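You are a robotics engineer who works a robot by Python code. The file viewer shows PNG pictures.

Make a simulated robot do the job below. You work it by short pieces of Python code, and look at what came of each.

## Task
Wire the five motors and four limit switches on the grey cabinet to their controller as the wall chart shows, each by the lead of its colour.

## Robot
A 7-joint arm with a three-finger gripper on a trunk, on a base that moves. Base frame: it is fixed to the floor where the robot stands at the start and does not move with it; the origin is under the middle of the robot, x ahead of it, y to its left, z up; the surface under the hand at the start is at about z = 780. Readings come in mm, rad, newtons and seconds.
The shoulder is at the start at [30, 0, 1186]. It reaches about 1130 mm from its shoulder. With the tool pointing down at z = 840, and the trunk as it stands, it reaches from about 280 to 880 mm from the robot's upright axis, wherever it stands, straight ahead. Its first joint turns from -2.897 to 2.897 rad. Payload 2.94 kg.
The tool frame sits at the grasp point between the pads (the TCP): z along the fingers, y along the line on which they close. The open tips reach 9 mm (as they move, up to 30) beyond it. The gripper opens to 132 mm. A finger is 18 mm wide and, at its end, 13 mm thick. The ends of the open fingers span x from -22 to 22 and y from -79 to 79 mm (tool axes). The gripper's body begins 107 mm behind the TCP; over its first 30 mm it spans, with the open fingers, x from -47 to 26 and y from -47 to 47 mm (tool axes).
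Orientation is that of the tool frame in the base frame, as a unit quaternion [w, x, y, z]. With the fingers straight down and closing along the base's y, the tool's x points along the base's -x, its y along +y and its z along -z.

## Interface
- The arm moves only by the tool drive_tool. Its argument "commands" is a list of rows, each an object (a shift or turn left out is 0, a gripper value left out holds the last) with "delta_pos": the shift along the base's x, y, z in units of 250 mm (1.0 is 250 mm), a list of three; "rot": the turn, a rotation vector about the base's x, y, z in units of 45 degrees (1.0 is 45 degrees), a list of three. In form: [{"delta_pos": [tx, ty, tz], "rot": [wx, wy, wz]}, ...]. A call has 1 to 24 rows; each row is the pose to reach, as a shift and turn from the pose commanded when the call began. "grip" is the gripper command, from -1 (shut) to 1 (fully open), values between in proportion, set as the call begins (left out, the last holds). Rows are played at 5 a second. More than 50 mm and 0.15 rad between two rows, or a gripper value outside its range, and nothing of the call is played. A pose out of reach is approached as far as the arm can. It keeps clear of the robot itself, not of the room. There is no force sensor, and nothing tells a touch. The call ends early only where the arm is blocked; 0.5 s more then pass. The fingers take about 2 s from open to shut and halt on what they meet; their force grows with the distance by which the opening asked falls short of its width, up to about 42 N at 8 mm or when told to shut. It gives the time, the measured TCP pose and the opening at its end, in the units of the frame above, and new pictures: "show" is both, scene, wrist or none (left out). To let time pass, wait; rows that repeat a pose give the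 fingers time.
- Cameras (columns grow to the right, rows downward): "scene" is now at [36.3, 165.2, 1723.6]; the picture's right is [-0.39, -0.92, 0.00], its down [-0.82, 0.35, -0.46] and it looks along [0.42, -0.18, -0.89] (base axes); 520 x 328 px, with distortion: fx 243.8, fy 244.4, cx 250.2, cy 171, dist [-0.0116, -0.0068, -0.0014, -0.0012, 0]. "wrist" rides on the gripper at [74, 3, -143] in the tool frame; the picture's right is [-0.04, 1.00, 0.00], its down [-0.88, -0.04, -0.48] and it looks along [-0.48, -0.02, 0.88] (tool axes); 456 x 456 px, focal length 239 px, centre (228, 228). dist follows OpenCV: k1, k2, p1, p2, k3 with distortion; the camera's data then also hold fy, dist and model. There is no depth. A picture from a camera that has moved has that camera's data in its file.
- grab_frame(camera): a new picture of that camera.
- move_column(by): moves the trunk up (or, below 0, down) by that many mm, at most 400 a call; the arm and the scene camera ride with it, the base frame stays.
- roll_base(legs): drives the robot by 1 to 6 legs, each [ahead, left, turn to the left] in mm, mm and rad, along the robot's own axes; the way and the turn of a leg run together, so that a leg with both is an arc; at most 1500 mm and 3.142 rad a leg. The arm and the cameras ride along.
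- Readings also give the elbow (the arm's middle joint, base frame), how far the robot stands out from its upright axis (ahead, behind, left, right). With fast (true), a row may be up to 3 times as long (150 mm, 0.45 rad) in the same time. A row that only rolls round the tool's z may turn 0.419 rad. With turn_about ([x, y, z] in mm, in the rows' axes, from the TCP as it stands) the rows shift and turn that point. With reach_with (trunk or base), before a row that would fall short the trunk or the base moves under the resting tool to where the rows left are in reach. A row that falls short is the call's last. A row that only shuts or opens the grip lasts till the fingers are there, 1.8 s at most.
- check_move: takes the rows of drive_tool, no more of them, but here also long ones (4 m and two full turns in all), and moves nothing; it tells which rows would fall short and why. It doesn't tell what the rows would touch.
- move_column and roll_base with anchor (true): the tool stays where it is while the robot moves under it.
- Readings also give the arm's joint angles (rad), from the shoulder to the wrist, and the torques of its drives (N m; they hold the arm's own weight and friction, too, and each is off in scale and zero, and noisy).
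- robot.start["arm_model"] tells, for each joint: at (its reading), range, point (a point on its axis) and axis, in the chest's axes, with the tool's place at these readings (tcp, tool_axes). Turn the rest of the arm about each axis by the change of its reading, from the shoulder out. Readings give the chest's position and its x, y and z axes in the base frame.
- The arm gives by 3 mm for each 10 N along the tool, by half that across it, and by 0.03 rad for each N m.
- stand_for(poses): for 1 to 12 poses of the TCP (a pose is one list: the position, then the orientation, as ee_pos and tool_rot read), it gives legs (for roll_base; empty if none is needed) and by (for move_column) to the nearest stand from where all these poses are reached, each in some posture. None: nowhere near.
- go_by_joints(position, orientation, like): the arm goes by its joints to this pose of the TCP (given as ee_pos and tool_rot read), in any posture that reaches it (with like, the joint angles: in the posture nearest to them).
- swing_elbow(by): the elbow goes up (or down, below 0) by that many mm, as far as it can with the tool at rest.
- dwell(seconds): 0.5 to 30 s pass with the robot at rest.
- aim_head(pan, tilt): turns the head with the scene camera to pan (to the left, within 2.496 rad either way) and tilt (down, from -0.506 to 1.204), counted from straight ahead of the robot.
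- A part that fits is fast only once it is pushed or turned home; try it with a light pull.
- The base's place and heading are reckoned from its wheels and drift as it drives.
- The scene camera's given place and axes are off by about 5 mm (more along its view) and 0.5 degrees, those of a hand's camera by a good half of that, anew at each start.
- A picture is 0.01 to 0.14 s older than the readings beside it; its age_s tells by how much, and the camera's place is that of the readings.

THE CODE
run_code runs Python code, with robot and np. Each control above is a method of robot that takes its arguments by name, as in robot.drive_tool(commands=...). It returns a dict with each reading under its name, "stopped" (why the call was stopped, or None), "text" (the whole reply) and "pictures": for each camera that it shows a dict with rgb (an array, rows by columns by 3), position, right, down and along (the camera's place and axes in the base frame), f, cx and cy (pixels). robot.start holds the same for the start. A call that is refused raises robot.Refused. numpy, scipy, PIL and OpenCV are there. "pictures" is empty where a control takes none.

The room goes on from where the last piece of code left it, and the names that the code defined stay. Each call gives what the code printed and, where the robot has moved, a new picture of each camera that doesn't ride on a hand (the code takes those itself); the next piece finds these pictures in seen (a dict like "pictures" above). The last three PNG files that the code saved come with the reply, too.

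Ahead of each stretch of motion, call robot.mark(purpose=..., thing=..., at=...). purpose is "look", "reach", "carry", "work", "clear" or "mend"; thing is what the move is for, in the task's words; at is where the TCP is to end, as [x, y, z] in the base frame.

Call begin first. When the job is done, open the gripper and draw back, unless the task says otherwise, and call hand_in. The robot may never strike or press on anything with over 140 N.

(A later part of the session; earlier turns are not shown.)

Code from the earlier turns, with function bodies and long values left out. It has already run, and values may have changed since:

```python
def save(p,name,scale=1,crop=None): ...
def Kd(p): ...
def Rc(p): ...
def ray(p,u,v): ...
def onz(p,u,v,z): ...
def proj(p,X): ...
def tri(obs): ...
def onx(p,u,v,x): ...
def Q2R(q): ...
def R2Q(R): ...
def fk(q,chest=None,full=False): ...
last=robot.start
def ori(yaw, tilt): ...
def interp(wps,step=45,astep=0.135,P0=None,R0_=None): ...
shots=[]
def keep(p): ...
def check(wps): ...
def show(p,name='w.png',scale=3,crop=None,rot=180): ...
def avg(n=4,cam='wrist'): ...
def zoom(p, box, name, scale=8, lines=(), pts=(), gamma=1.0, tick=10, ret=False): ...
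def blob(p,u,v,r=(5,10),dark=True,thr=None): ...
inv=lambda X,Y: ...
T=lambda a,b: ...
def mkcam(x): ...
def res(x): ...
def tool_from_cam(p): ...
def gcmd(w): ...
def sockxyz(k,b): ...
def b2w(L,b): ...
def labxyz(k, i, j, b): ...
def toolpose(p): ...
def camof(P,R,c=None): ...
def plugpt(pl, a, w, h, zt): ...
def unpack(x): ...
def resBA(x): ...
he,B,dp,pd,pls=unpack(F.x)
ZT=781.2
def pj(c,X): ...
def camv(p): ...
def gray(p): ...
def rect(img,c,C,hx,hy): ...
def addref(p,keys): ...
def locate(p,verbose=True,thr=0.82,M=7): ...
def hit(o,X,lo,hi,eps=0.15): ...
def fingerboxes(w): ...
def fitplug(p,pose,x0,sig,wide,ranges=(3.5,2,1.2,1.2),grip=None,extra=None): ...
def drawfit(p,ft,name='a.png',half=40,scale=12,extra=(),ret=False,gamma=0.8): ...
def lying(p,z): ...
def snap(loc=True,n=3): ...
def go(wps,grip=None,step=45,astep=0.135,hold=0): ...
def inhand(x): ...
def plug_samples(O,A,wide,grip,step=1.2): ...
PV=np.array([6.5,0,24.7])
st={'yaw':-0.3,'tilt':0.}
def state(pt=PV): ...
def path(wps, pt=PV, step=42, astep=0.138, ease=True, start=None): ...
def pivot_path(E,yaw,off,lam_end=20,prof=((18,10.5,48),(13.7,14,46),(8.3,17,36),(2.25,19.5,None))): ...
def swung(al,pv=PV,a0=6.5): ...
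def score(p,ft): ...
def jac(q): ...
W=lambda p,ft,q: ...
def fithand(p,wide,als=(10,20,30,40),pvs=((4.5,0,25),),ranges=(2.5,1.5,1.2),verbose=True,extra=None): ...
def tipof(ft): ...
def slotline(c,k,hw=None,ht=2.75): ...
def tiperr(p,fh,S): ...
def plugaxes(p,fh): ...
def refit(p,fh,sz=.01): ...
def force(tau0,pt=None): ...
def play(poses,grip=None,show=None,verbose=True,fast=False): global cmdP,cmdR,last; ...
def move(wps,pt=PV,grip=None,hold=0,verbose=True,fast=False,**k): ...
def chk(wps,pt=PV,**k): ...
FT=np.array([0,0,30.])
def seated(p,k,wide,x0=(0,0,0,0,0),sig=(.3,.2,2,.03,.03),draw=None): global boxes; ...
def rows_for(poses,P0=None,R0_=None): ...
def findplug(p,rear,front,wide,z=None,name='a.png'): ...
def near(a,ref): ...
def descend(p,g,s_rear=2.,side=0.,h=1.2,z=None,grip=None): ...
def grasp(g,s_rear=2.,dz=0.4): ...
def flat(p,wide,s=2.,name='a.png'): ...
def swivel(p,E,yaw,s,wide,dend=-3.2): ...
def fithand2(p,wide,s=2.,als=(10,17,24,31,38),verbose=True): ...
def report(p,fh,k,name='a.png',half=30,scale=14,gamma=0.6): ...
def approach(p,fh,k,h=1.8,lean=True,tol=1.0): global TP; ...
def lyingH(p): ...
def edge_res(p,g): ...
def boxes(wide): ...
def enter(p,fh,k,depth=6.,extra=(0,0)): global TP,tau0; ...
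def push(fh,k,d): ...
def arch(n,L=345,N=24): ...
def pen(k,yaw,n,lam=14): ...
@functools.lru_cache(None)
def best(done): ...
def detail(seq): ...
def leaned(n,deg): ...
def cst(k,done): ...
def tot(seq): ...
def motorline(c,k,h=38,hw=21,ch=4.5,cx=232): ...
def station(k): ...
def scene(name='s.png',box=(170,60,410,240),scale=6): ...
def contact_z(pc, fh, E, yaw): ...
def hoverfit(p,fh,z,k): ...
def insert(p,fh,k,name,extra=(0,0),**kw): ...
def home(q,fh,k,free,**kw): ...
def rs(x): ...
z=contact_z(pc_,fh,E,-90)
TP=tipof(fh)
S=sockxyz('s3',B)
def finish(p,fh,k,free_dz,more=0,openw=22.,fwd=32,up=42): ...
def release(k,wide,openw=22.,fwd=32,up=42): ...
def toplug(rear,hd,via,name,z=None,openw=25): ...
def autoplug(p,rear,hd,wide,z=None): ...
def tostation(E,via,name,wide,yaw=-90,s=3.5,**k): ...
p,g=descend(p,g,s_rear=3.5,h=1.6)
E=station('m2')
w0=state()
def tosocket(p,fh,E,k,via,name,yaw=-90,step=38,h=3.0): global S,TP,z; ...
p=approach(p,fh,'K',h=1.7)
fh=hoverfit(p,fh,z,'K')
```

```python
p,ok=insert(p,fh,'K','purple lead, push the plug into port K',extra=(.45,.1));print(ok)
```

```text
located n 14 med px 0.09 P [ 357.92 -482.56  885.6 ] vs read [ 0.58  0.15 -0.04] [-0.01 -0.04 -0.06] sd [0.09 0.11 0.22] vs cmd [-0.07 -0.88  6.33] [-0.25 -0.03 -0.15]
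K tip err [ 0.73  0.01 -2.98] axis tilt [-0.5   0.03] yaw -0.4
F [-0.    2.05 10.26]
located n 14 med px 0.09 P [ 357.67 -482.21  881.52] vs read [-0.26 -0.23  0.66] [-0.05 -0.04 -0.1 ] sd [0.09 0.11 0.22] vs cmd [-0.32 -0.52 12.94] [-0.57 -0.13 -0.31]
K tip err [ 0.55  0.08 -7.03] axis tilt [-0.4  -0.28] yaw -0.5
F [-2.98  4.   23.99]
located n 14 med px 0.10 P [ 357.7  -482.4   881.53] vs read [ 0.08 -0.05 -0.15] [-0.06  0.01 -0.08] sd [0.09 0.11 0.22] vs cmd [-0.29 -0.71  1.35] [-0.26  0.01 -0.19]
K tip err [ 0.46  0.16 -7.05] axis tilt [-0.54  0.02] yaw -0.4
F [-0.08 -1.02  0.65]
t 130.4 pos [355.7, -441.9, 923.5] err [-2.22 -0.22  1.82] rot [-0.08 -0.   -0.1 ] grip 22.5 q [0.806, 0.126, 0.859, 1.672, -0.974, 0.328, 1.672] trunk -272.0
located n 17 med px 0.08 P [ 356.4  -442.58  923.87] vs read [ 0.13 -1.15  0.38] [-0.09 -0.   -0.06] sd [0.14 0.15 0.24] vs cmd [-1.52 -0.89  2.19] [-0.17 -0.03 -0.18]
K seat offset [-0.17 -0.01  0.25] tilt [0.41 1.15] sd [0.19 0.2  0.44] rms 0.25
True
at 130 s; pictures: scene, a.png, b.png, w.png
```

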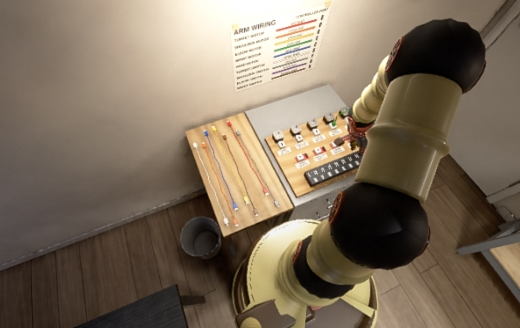

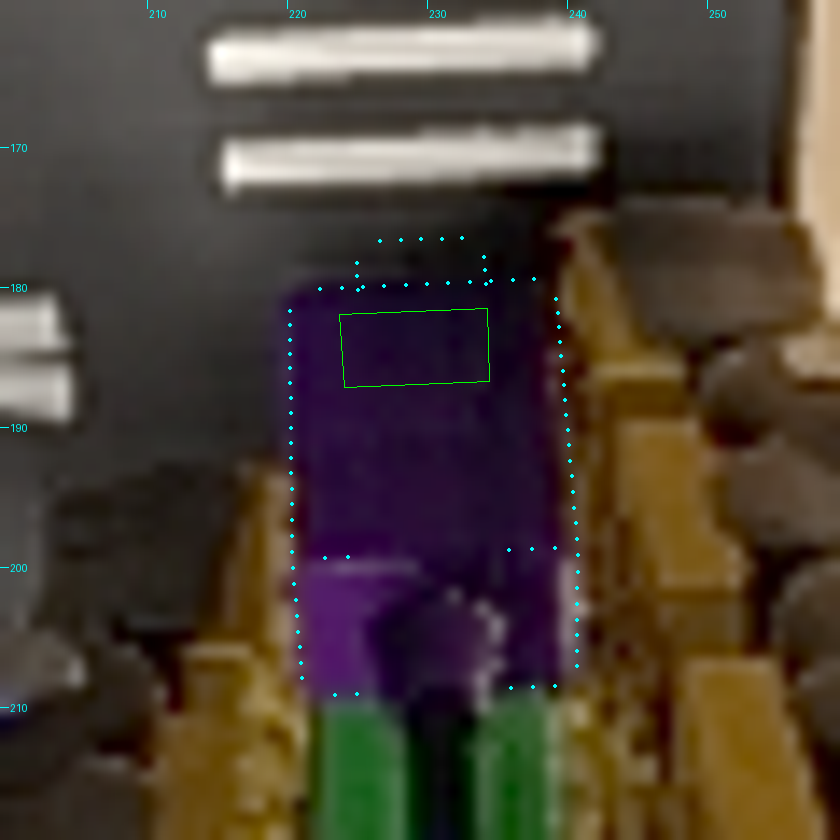

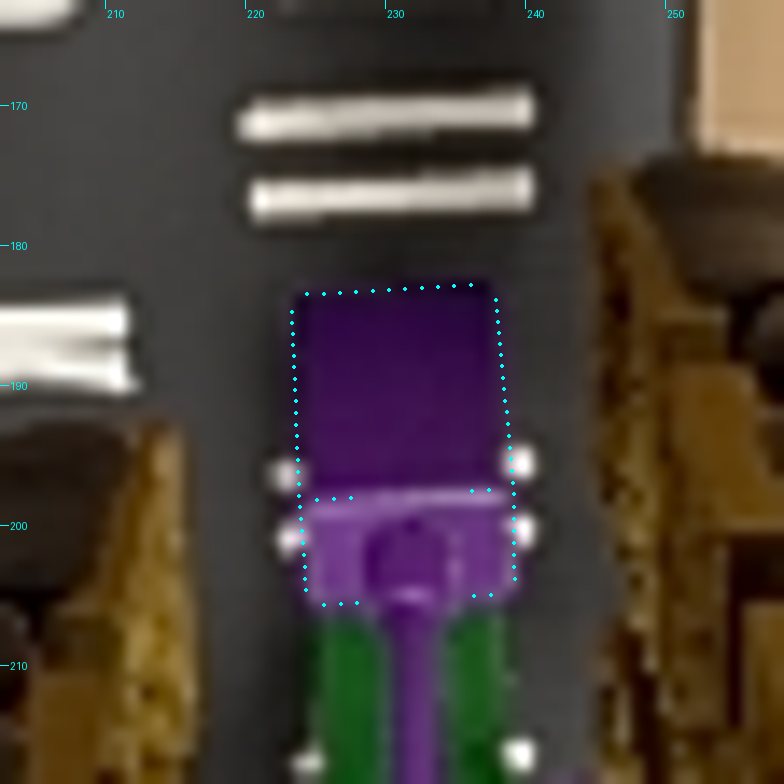

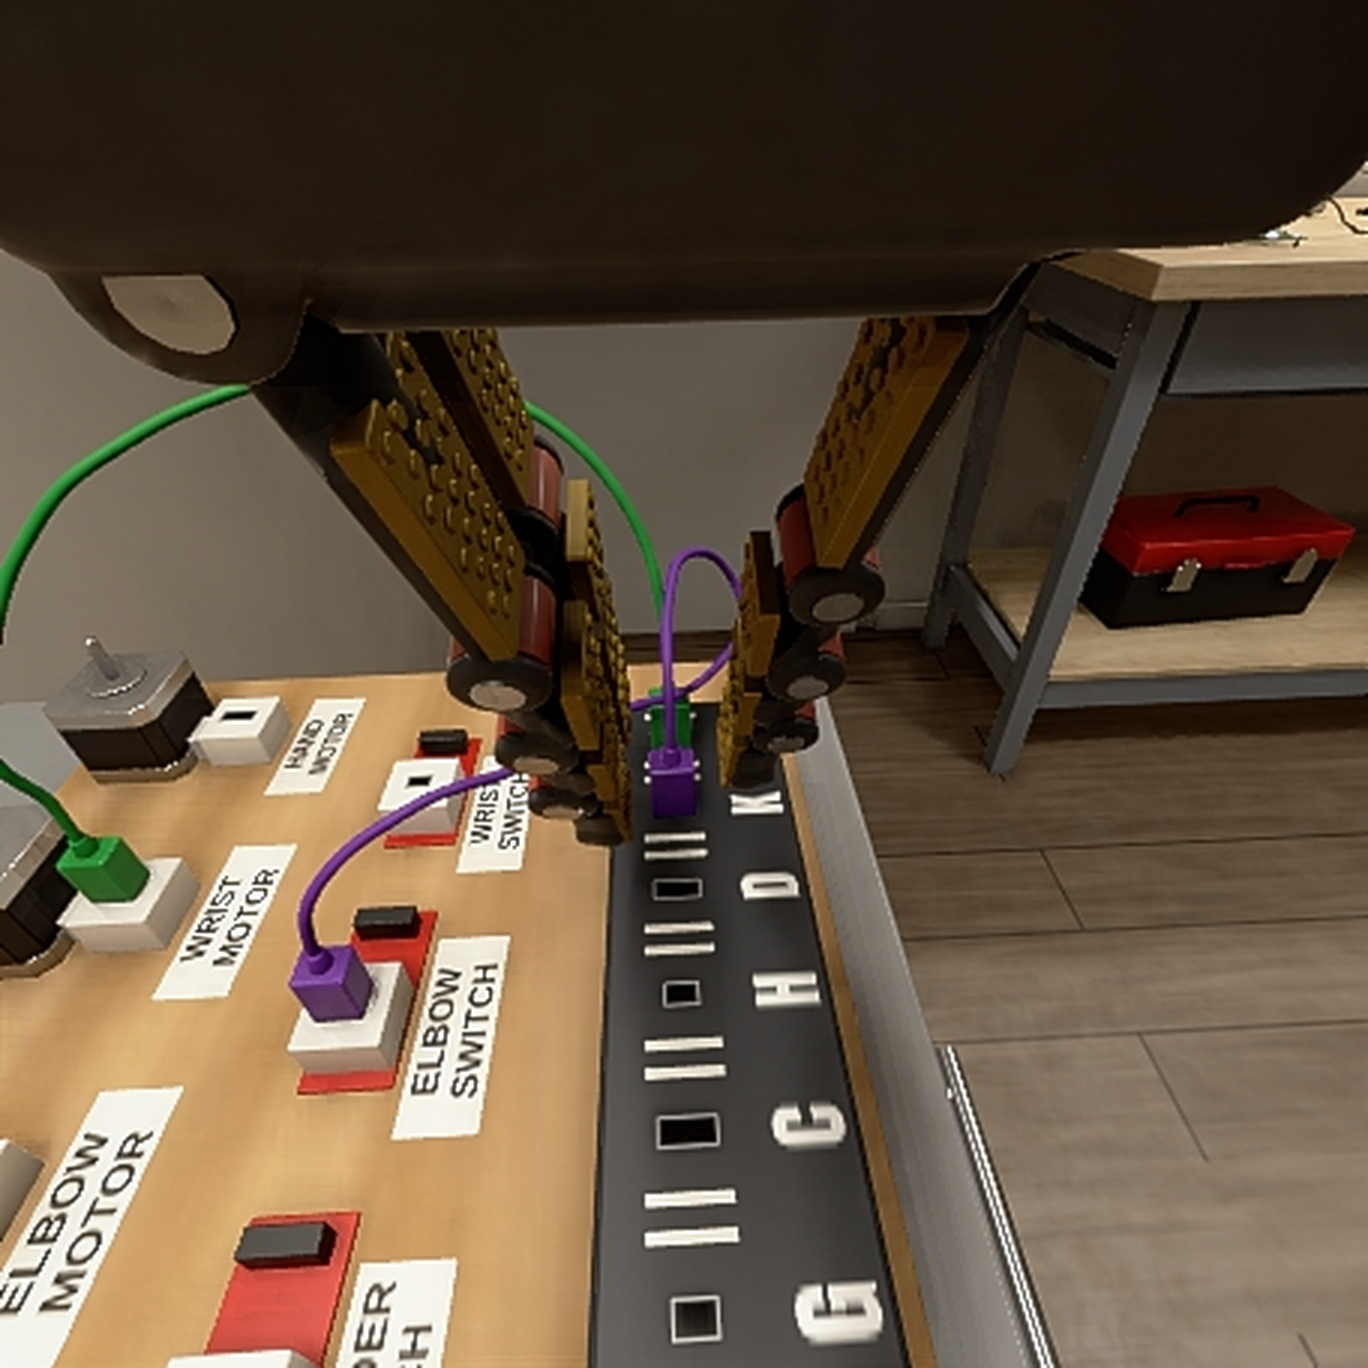

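```python
q=[s for s in shots if abs(s['cmdP'][0]-325)<1 and abs(s['cmdP'][1]-63.5)<1 and s['cmdP'][2]>840][0]
NEAR={}
for n,(r_,f_,wd) in {'white':((400,772),(388,842),False),'orange':((507,820),(498,895),True),'brown':((819,783),(826,852),False),'grey':((1137,775),(1160,845),False),'red':((1012,588),(1027,643),True)}.items():
    print(n,end=' ');NEAR[n]=findplug(q,r_,f_,wd)['x']
NEAR['yellow']=np.array([388,37.6,3.16,0]);NEAR['blue']=np.array([380.4,90.3,3.15,0])
def toplug(rear,hd,via,name,z=None,openw=25,ref=-90):
    z=ZT if z is None else z
    yaw=near(hd-180,ref);a=np.array([np.cos(np.radians(hd)),np.sin(np.radians(hd))]);t=np.array(rear[:2])-3.5*a
    wp=via+[(t[0]+1.5,t[1],z+32,yaw,0)]
    if not chk(wp,FT): return None
    robot.mark(purpose='reach',thing=name,at=[t[0],t[1],z+31])
    move(wp,FT,grip=gcmd(openw));p=snap();show(p);return p
w0=state(FT);n='orange'
p=toplug(NEAR[n],np.degrees(NEAR[n][2]),[(w0[0],w0[1]+70,w0[2]+8,-84,18),(350,-170,890,-45,6),(324,90,850,-4,0)],'orange lead, near plug',openw=21.5)
g=autoplug(p,NEAR[n],np.degrees(NEAR[n][2]),True)
```

```text
white plug rear [333.73 145.42] heading 180.9 dz -0.4 rms 0.20
orange plug rear [316.78 113.08] heading 180.7 dz 0.2 rms 0.37
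brown plug rear [325.34  21.56] heading 178.5 dz -0.4 rms 0.32
grey plug rear [323.92 -71.12] heading 182.3 dz -0.3 rms 0.20
red plug rear [390.72 -51.37] heading 182.0 dz -0.1 rms 0.20
16 rows: every row is in reach
t 135.0 pos [321.5, 113.0, 846.2] err [-0.28 -0.12  3.  ] rot [ 0.    0.   -0.25] grip 22.5 q [-0.372, 0.332, 0.456, 2.342, -0.073, 0.009, 0.436] trunk -272.0
no board patches; P [320.77 113.61 846.28] vs cmd [-1.01  0.49  3.08]
plug rear [318.08 113.56] heading 180.1 dz -0.1 rms 0.22 93
at 135 s; pictures: scene, w.png, a.png
```

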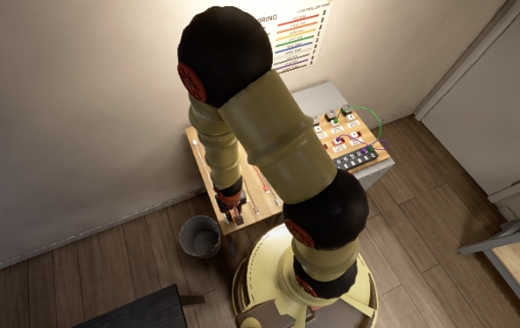

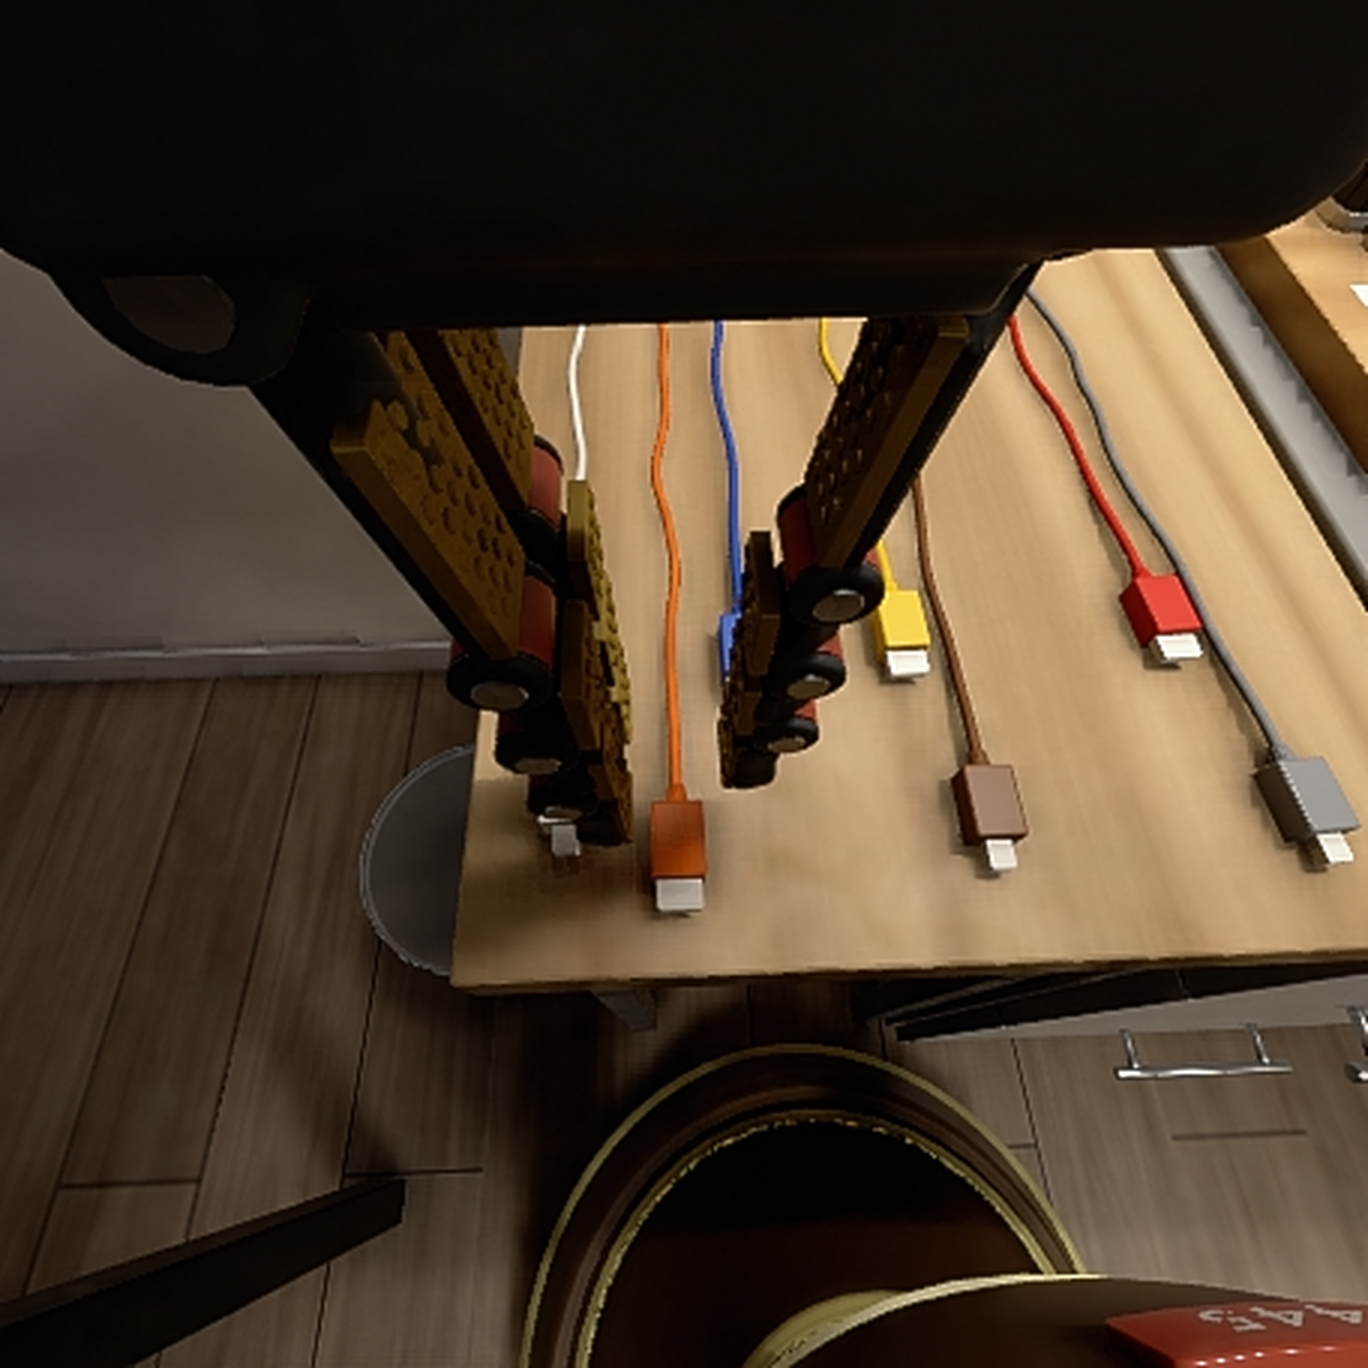

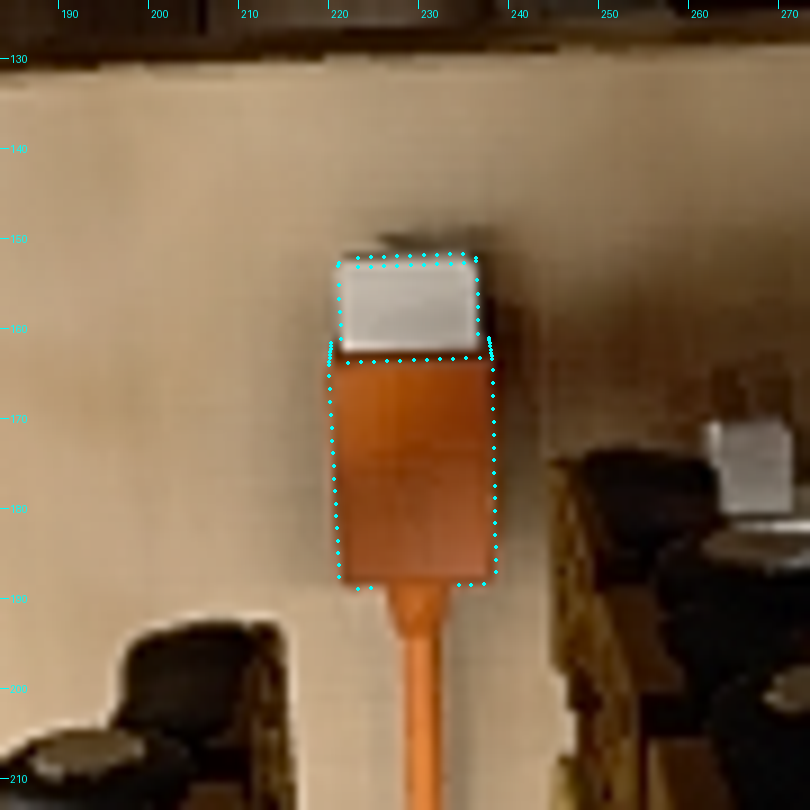

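```python
p,g=descend(p,g,s_rear=3.5,side=-1.8,h=1.6)
assert abs(g['O'][1])<3.6 and 1<g['O'][0]<6 and 23<g['O'][2]<28
grasp(g,3.5);assert 13<last['grip_width']<17
E=station('m2');w0=state()
def laydown(w0,ys):
    # ys: y of the station's wall; the tail lands about 140 mm to its left, behind the motors
    d=ys+408
    return [w0+[5,0,40,0,0],(w0[0]+108,w0[1]-8,1000,0,0),(595,w0[1]-30+min(0,0),1165,0,0),(672,min(w0[1]-90,-110+d*.7),1190,0,0),(682,-225+d,1150,-8,0),(660,-345+d,1050,-45,12),(605,-425+d,945,-82,36)]
p,fh=tostation(E,laydown(w0,E[1]),'orange lead, first plug toward the shoulder motor',True)
sc=scene()
```

```text
t 136.1 pos [320.4, 110.5, 811.3] err [-2.2  -0.78  1.58] rot [ 0.    0.   -0.02] grip 22.5 q [-0.365, 0.33, 0.501, 2.309, -0.08, -0.003, 0.445] trunk -252.0
no board patches; P [320.34 111.51 812.44] vs cmd [-2.27  0.23  2.72]
in tool [ 2.58  1.64 26.03] yaw err -0.5 rms 0.18 tip height 1.2 [-0.77, -19.54, -13.82, -0.72, -0.08, 0.26, -0.05]
t 137.7 pos [321.6, 112.4, 813.2] err [-1.92 -0.53  3.08] rot [-0.23  0.11 -0.14] grip 14.6 q [-0.368, 0.333, 0.497, 2.306, -0.079, 0.005, 0.445] trunk -228.0
32 rows: every row is in reach
t 146.0 pos [589.2, -331.1, 872.4] err [-1.12  0.22  0.46] rot [ 0.12  0.12 -0.14] grip 15.1 q [0.234, 0.581, 0.572, 1.51, -1.356, 0.833, 2.494] trunk -228.0
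located n 8 med px 0.14 P [ 589.7  -330.98  872.75] vs read [-0.24 -0.18  0.02] [-0.02 -0.12  0.04] sd [0.16 0.27 0.25] vs cmd [-0.62  0.33  0.82] [ 0.06  0.03 -0.16]
in hand [ 3.93  0.61 24.89] 90.3 rms 0.33
pivot at [  0.83 -26.64   9.8 ]
at 146 s; pictures: scene, w.png, a.png, s.png
```

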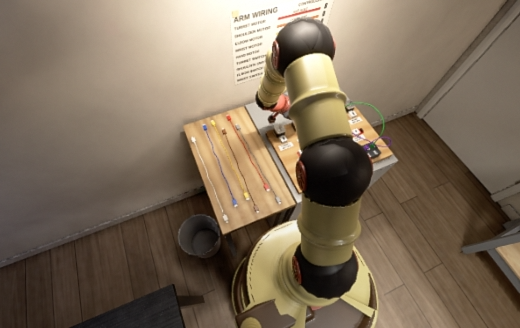

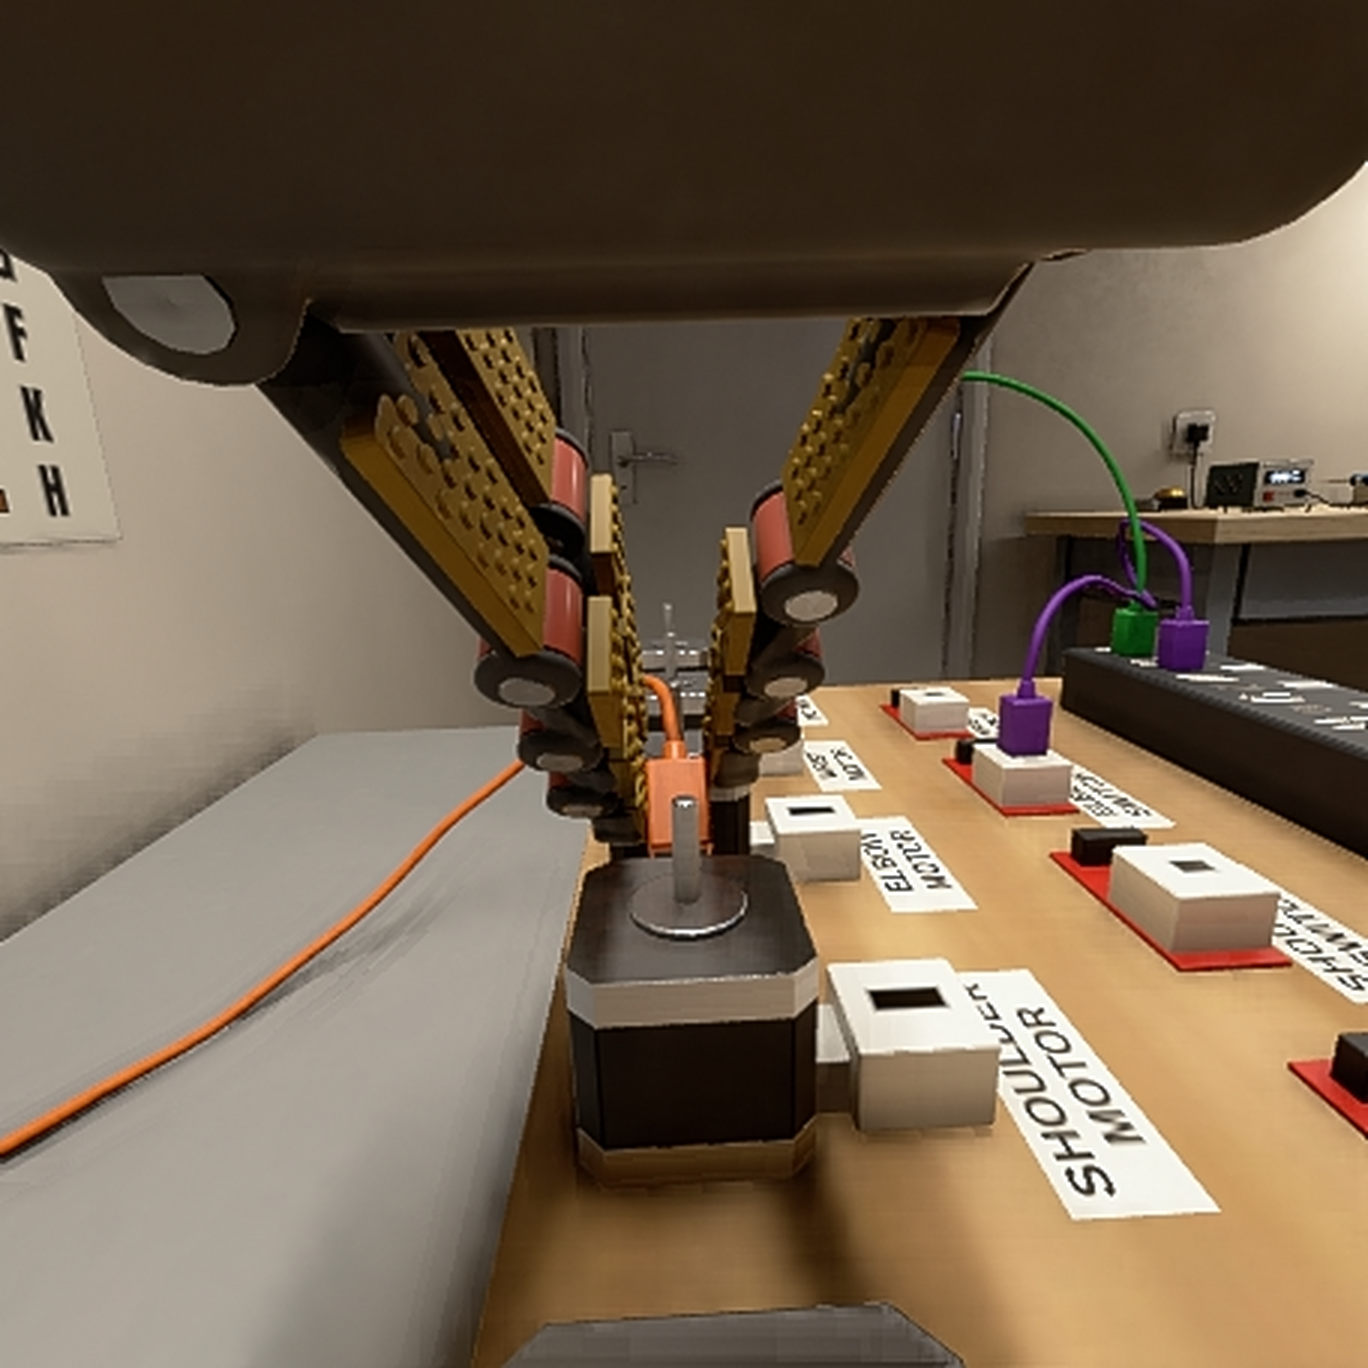

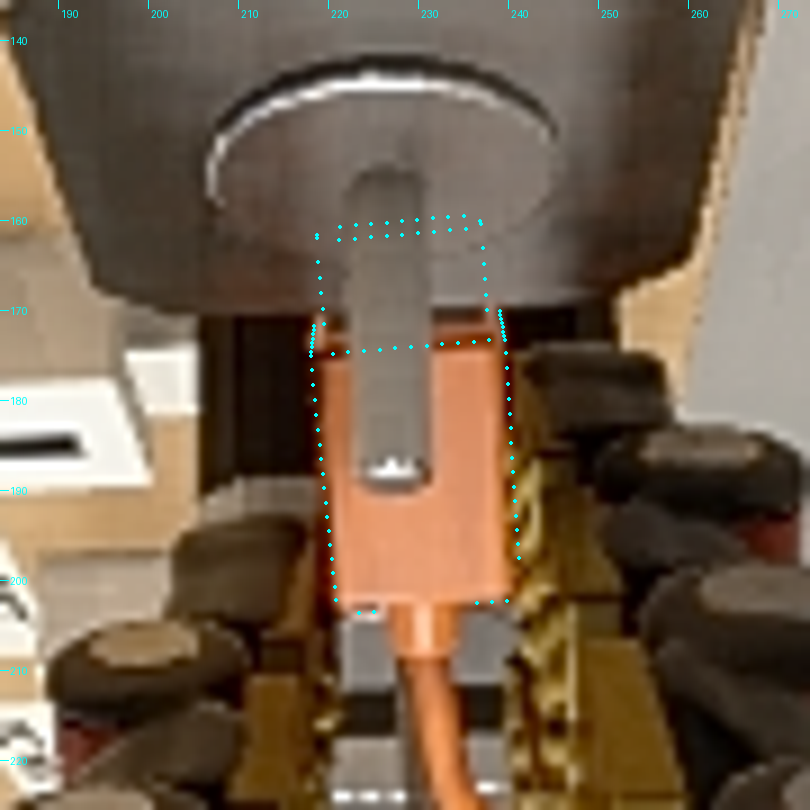

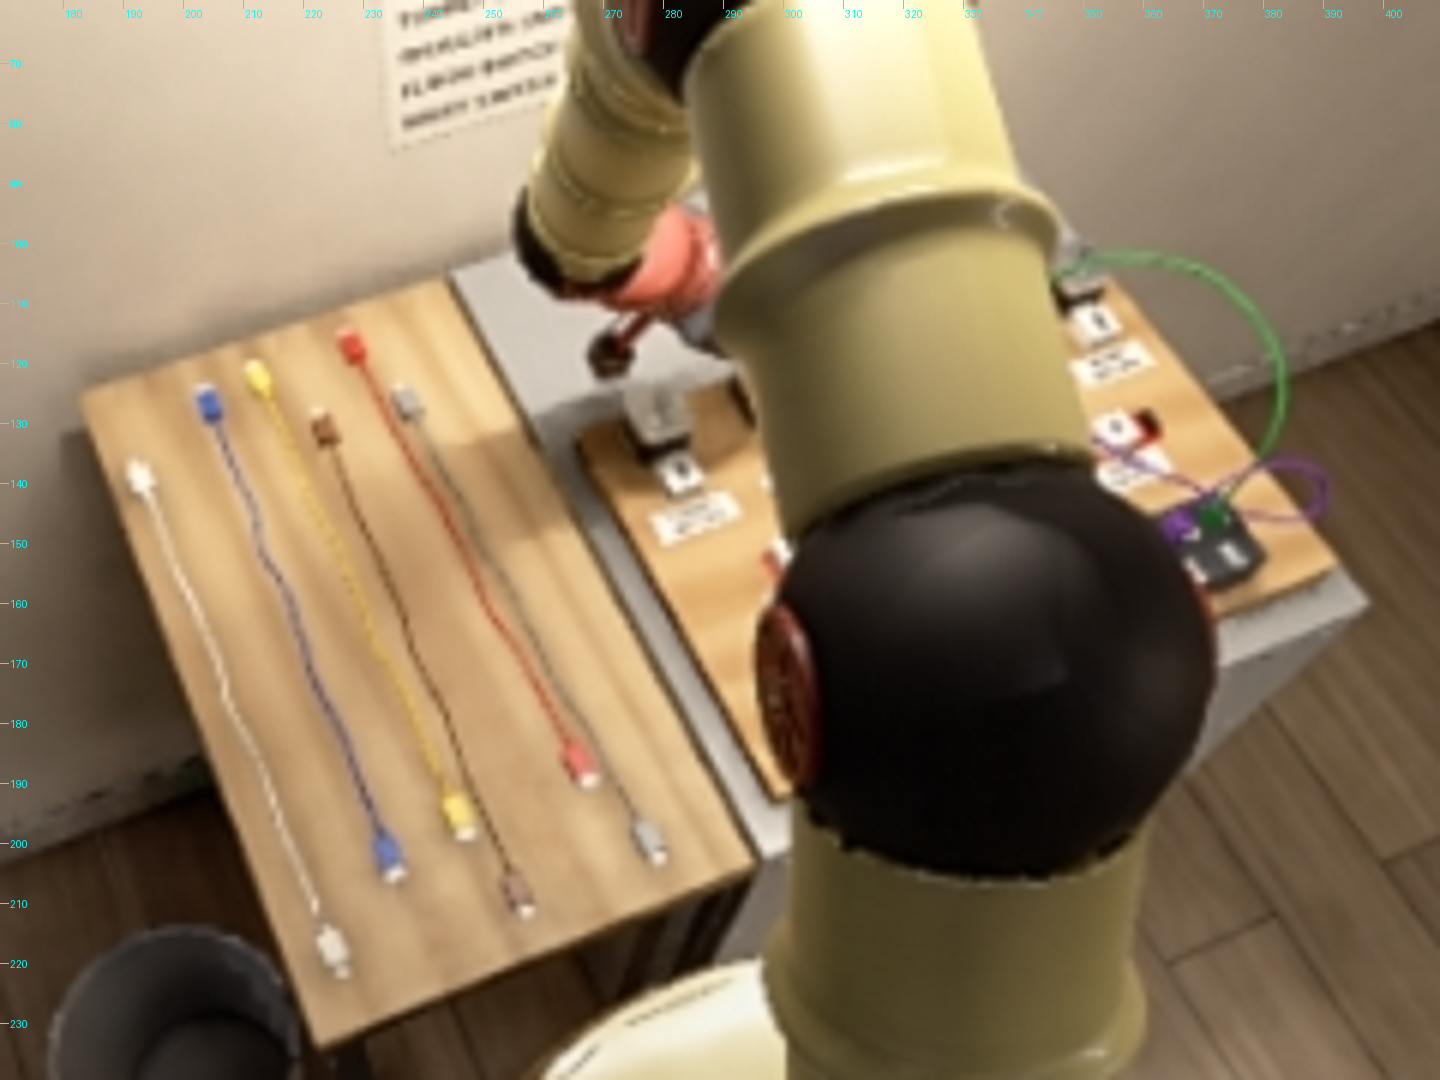

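```python
import inspect
p=snap();show(p);sc=scene()
```

```text
located n 8 med px 0.14 P [ 589.7  -330.98  872.76] vs read [-0.24 -0.18  0.02] [-0.02 -0.12  0.03] sd [0.15 0.27 0.25] vs cmd [-0.62  0.34  0.82] [ 0.06  0.03 -0.16]
at 146 s; pictures: w.png, s.png
```

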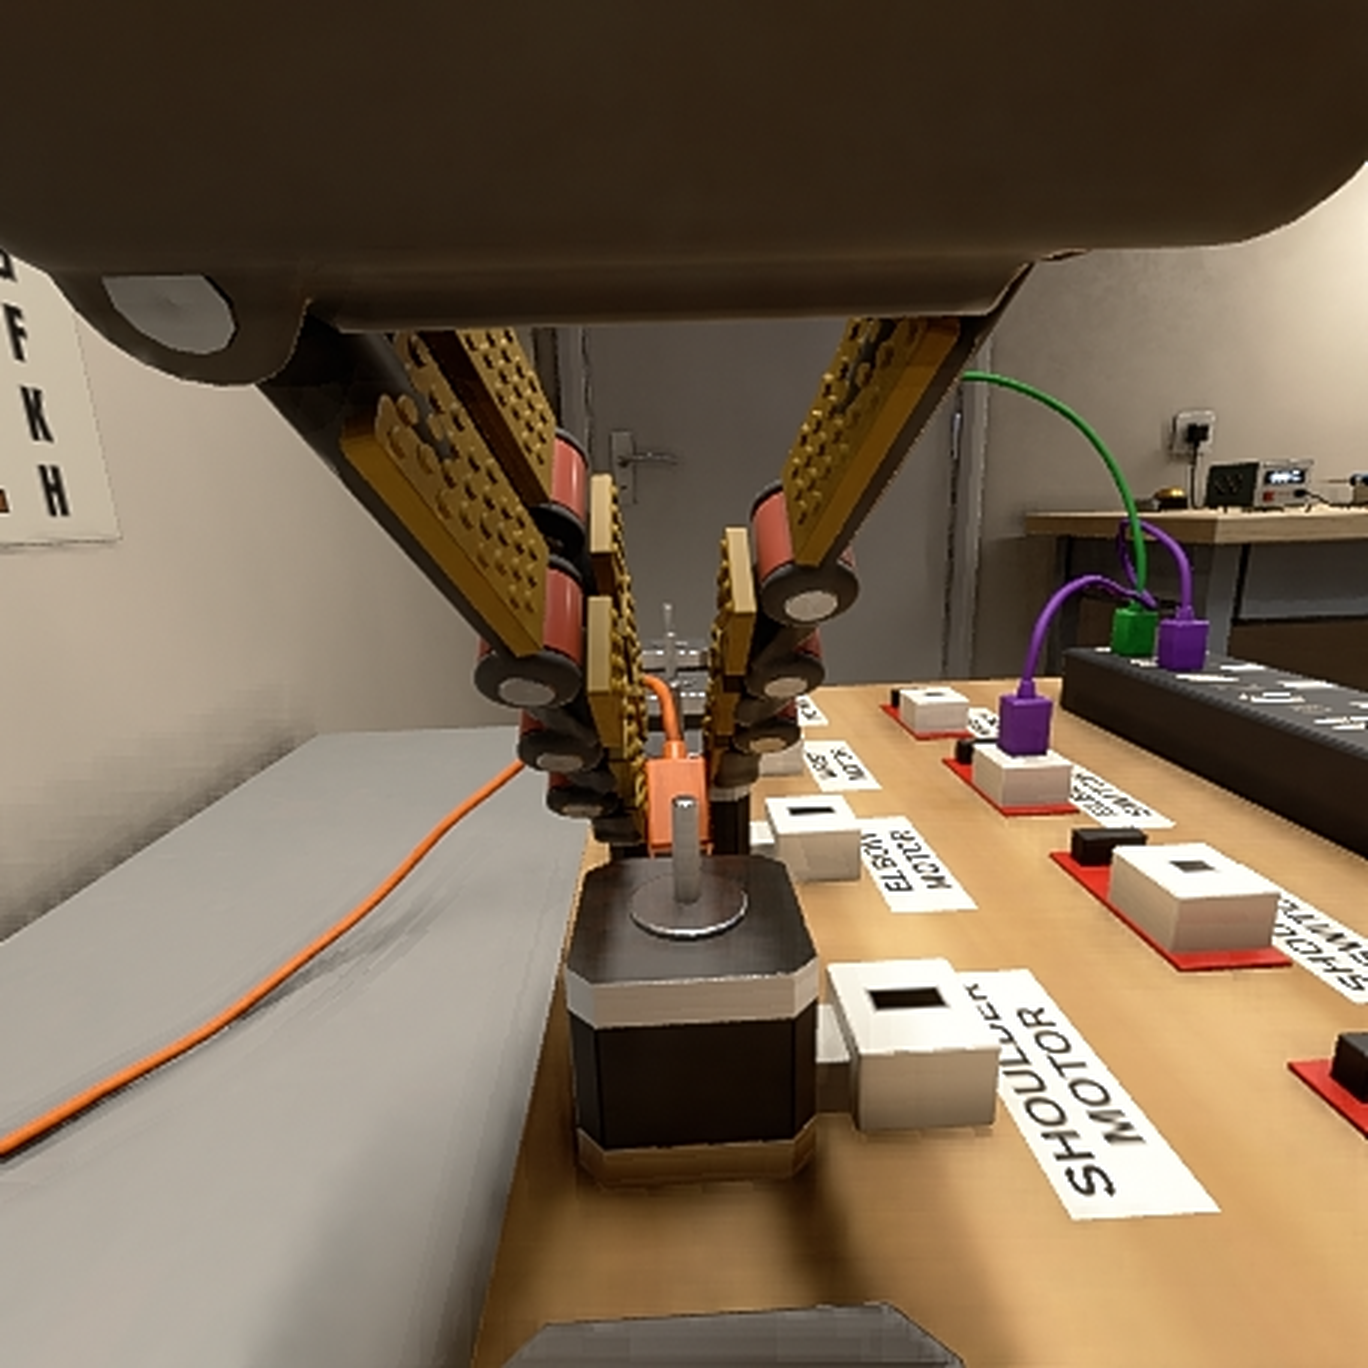

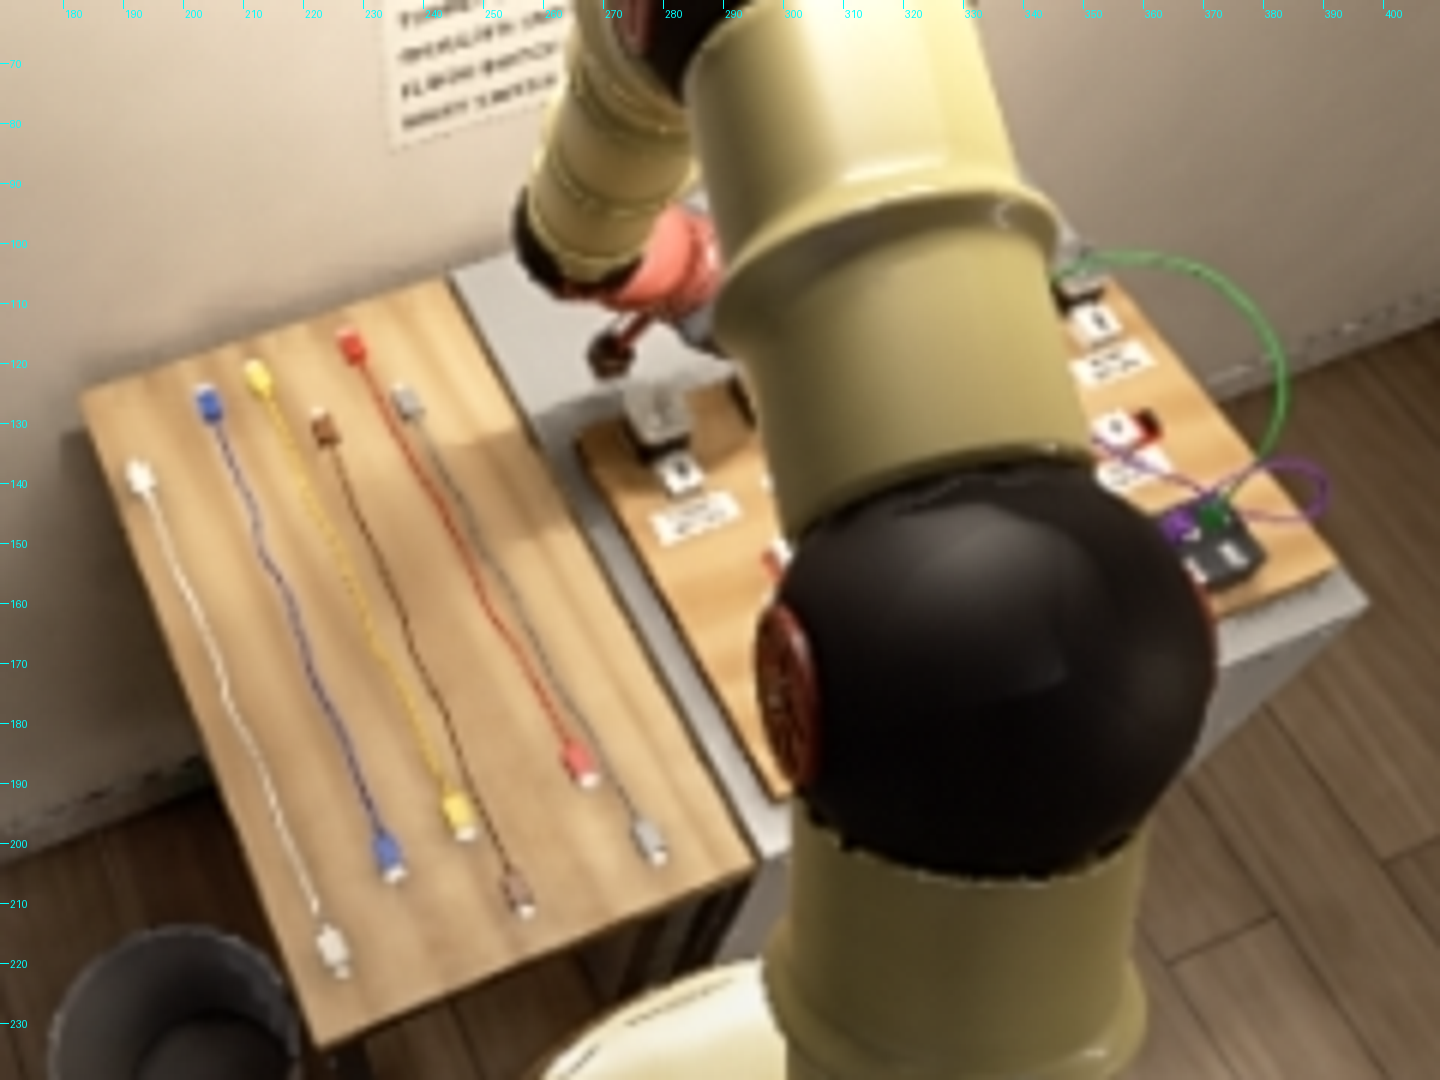

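```python
robot.mark(purpose='work',thing='orange lead plug (swivel upright in the fingers)',at=list(E+[0,0,-3]))
p,fh=swivel(p,E,-90,3.9,True,-6);show(p);print(fh['x'],np.degrees(fh['x'][3]))
```

```text
t 148.9 pos [587.5, -312.8, 888.2] err [-1.32 -2.48  1.29] rot [-0.52  0.42 -0.4 ] grip 15.1 q [0.372, 0.559, 0.361, 1.602, -0.642, 0.581, 1.74] trunk -228.0
located n 15 med px 0.10 P [ 587.74 -311.84  888.04] vs read [0.07 0.99 0.18] [-0.06 -0.05 -0.04] sd [0.16 0.15 0.3 ] vs cmd [-1.08 -1.52  1.14] [-0.47  0.3  -0.37]
in hand [ 2.47  0.2  22.71] alpha 10.7 rms 0.33 [0.51 0.58 0.12 0.35]
tongue top root/tip (back,up) [(np.float64(0.7), np.float64(2.5)), (np.float64(2.0), np.float64(-5.1))]
[ 2.47  0.2  22.71  0.19 -0.    0.02] 10.663555709179809
at 149 s; pictures: scene, a.png, w.png
```

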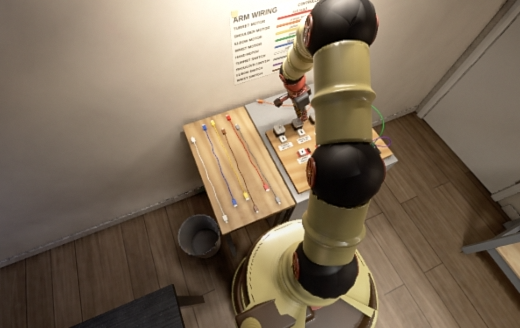

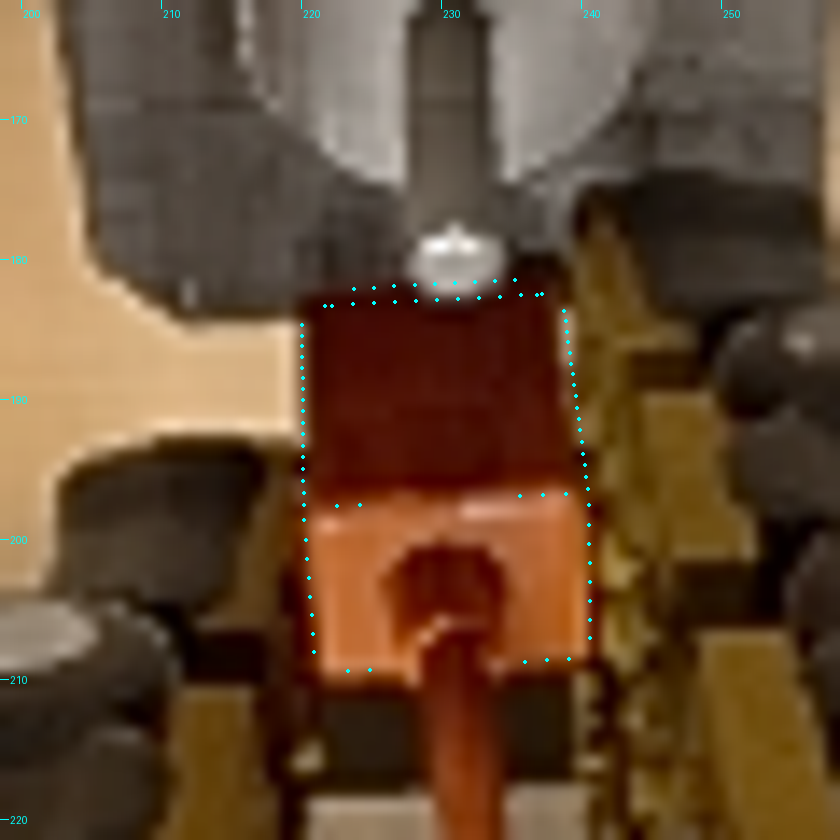

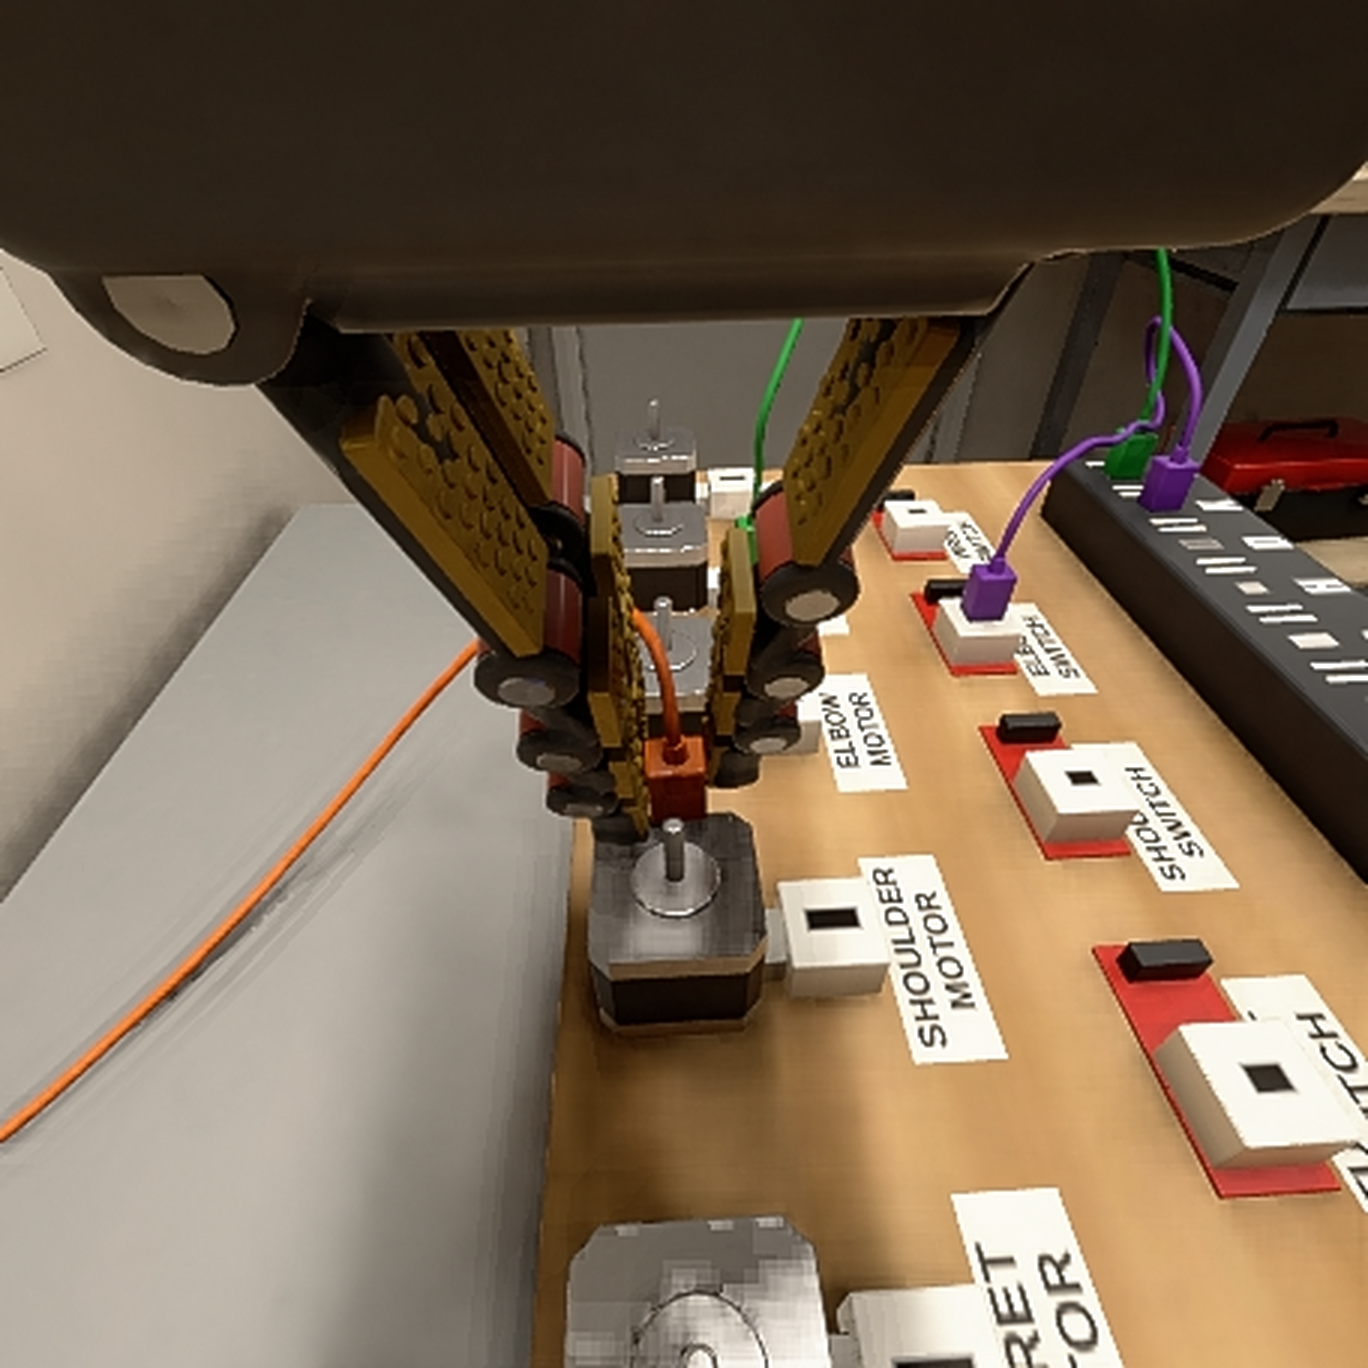

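```python
print(state(tipof(fh)))
p,fh=tosocket(p,fh,E,'m2',[(558,-318,853)],'orange lead plug to the shoulder motor socket')
```

```text
[ 588.41 -320.56  835.62  -90.     20.  ]
4 rows: every row is in reach
t 150.6 pos [546.4, -296.4, 878.8] err [-1.76  0.15  2.25] rot [-0.23  0.33 -0.05] grip 15.1 q [0.452, 0.525, 0.346, 1.693, -0.316, 0.524, 1.388] trunk -228.0
located n 19 med px 0.12 P [ 546.68 -296.23  879.02] vs read [0.34 0.09 0.06] [-0.04 -0.01 -0.04] sd [0.15 0.15 0.31] vs cmd [-1.48  0.32  2.47] [-0.22  0.28 -0.08]
[(9.4, 3.3, 2.18), (12.4, 3.1, 2.33), (12.5, 3.1, 2.35), (12.6, 3.1, 2.31), (12.8, 3.0, 2.24)] -> [ 3.11  0.39 21.08] 12.5
m2 tip err [-0.71  1.98  7.  ] axis tilt [-1.81  2.62] yaw 0.6
at 151 s; pictures: scene, w.png, a.png
```

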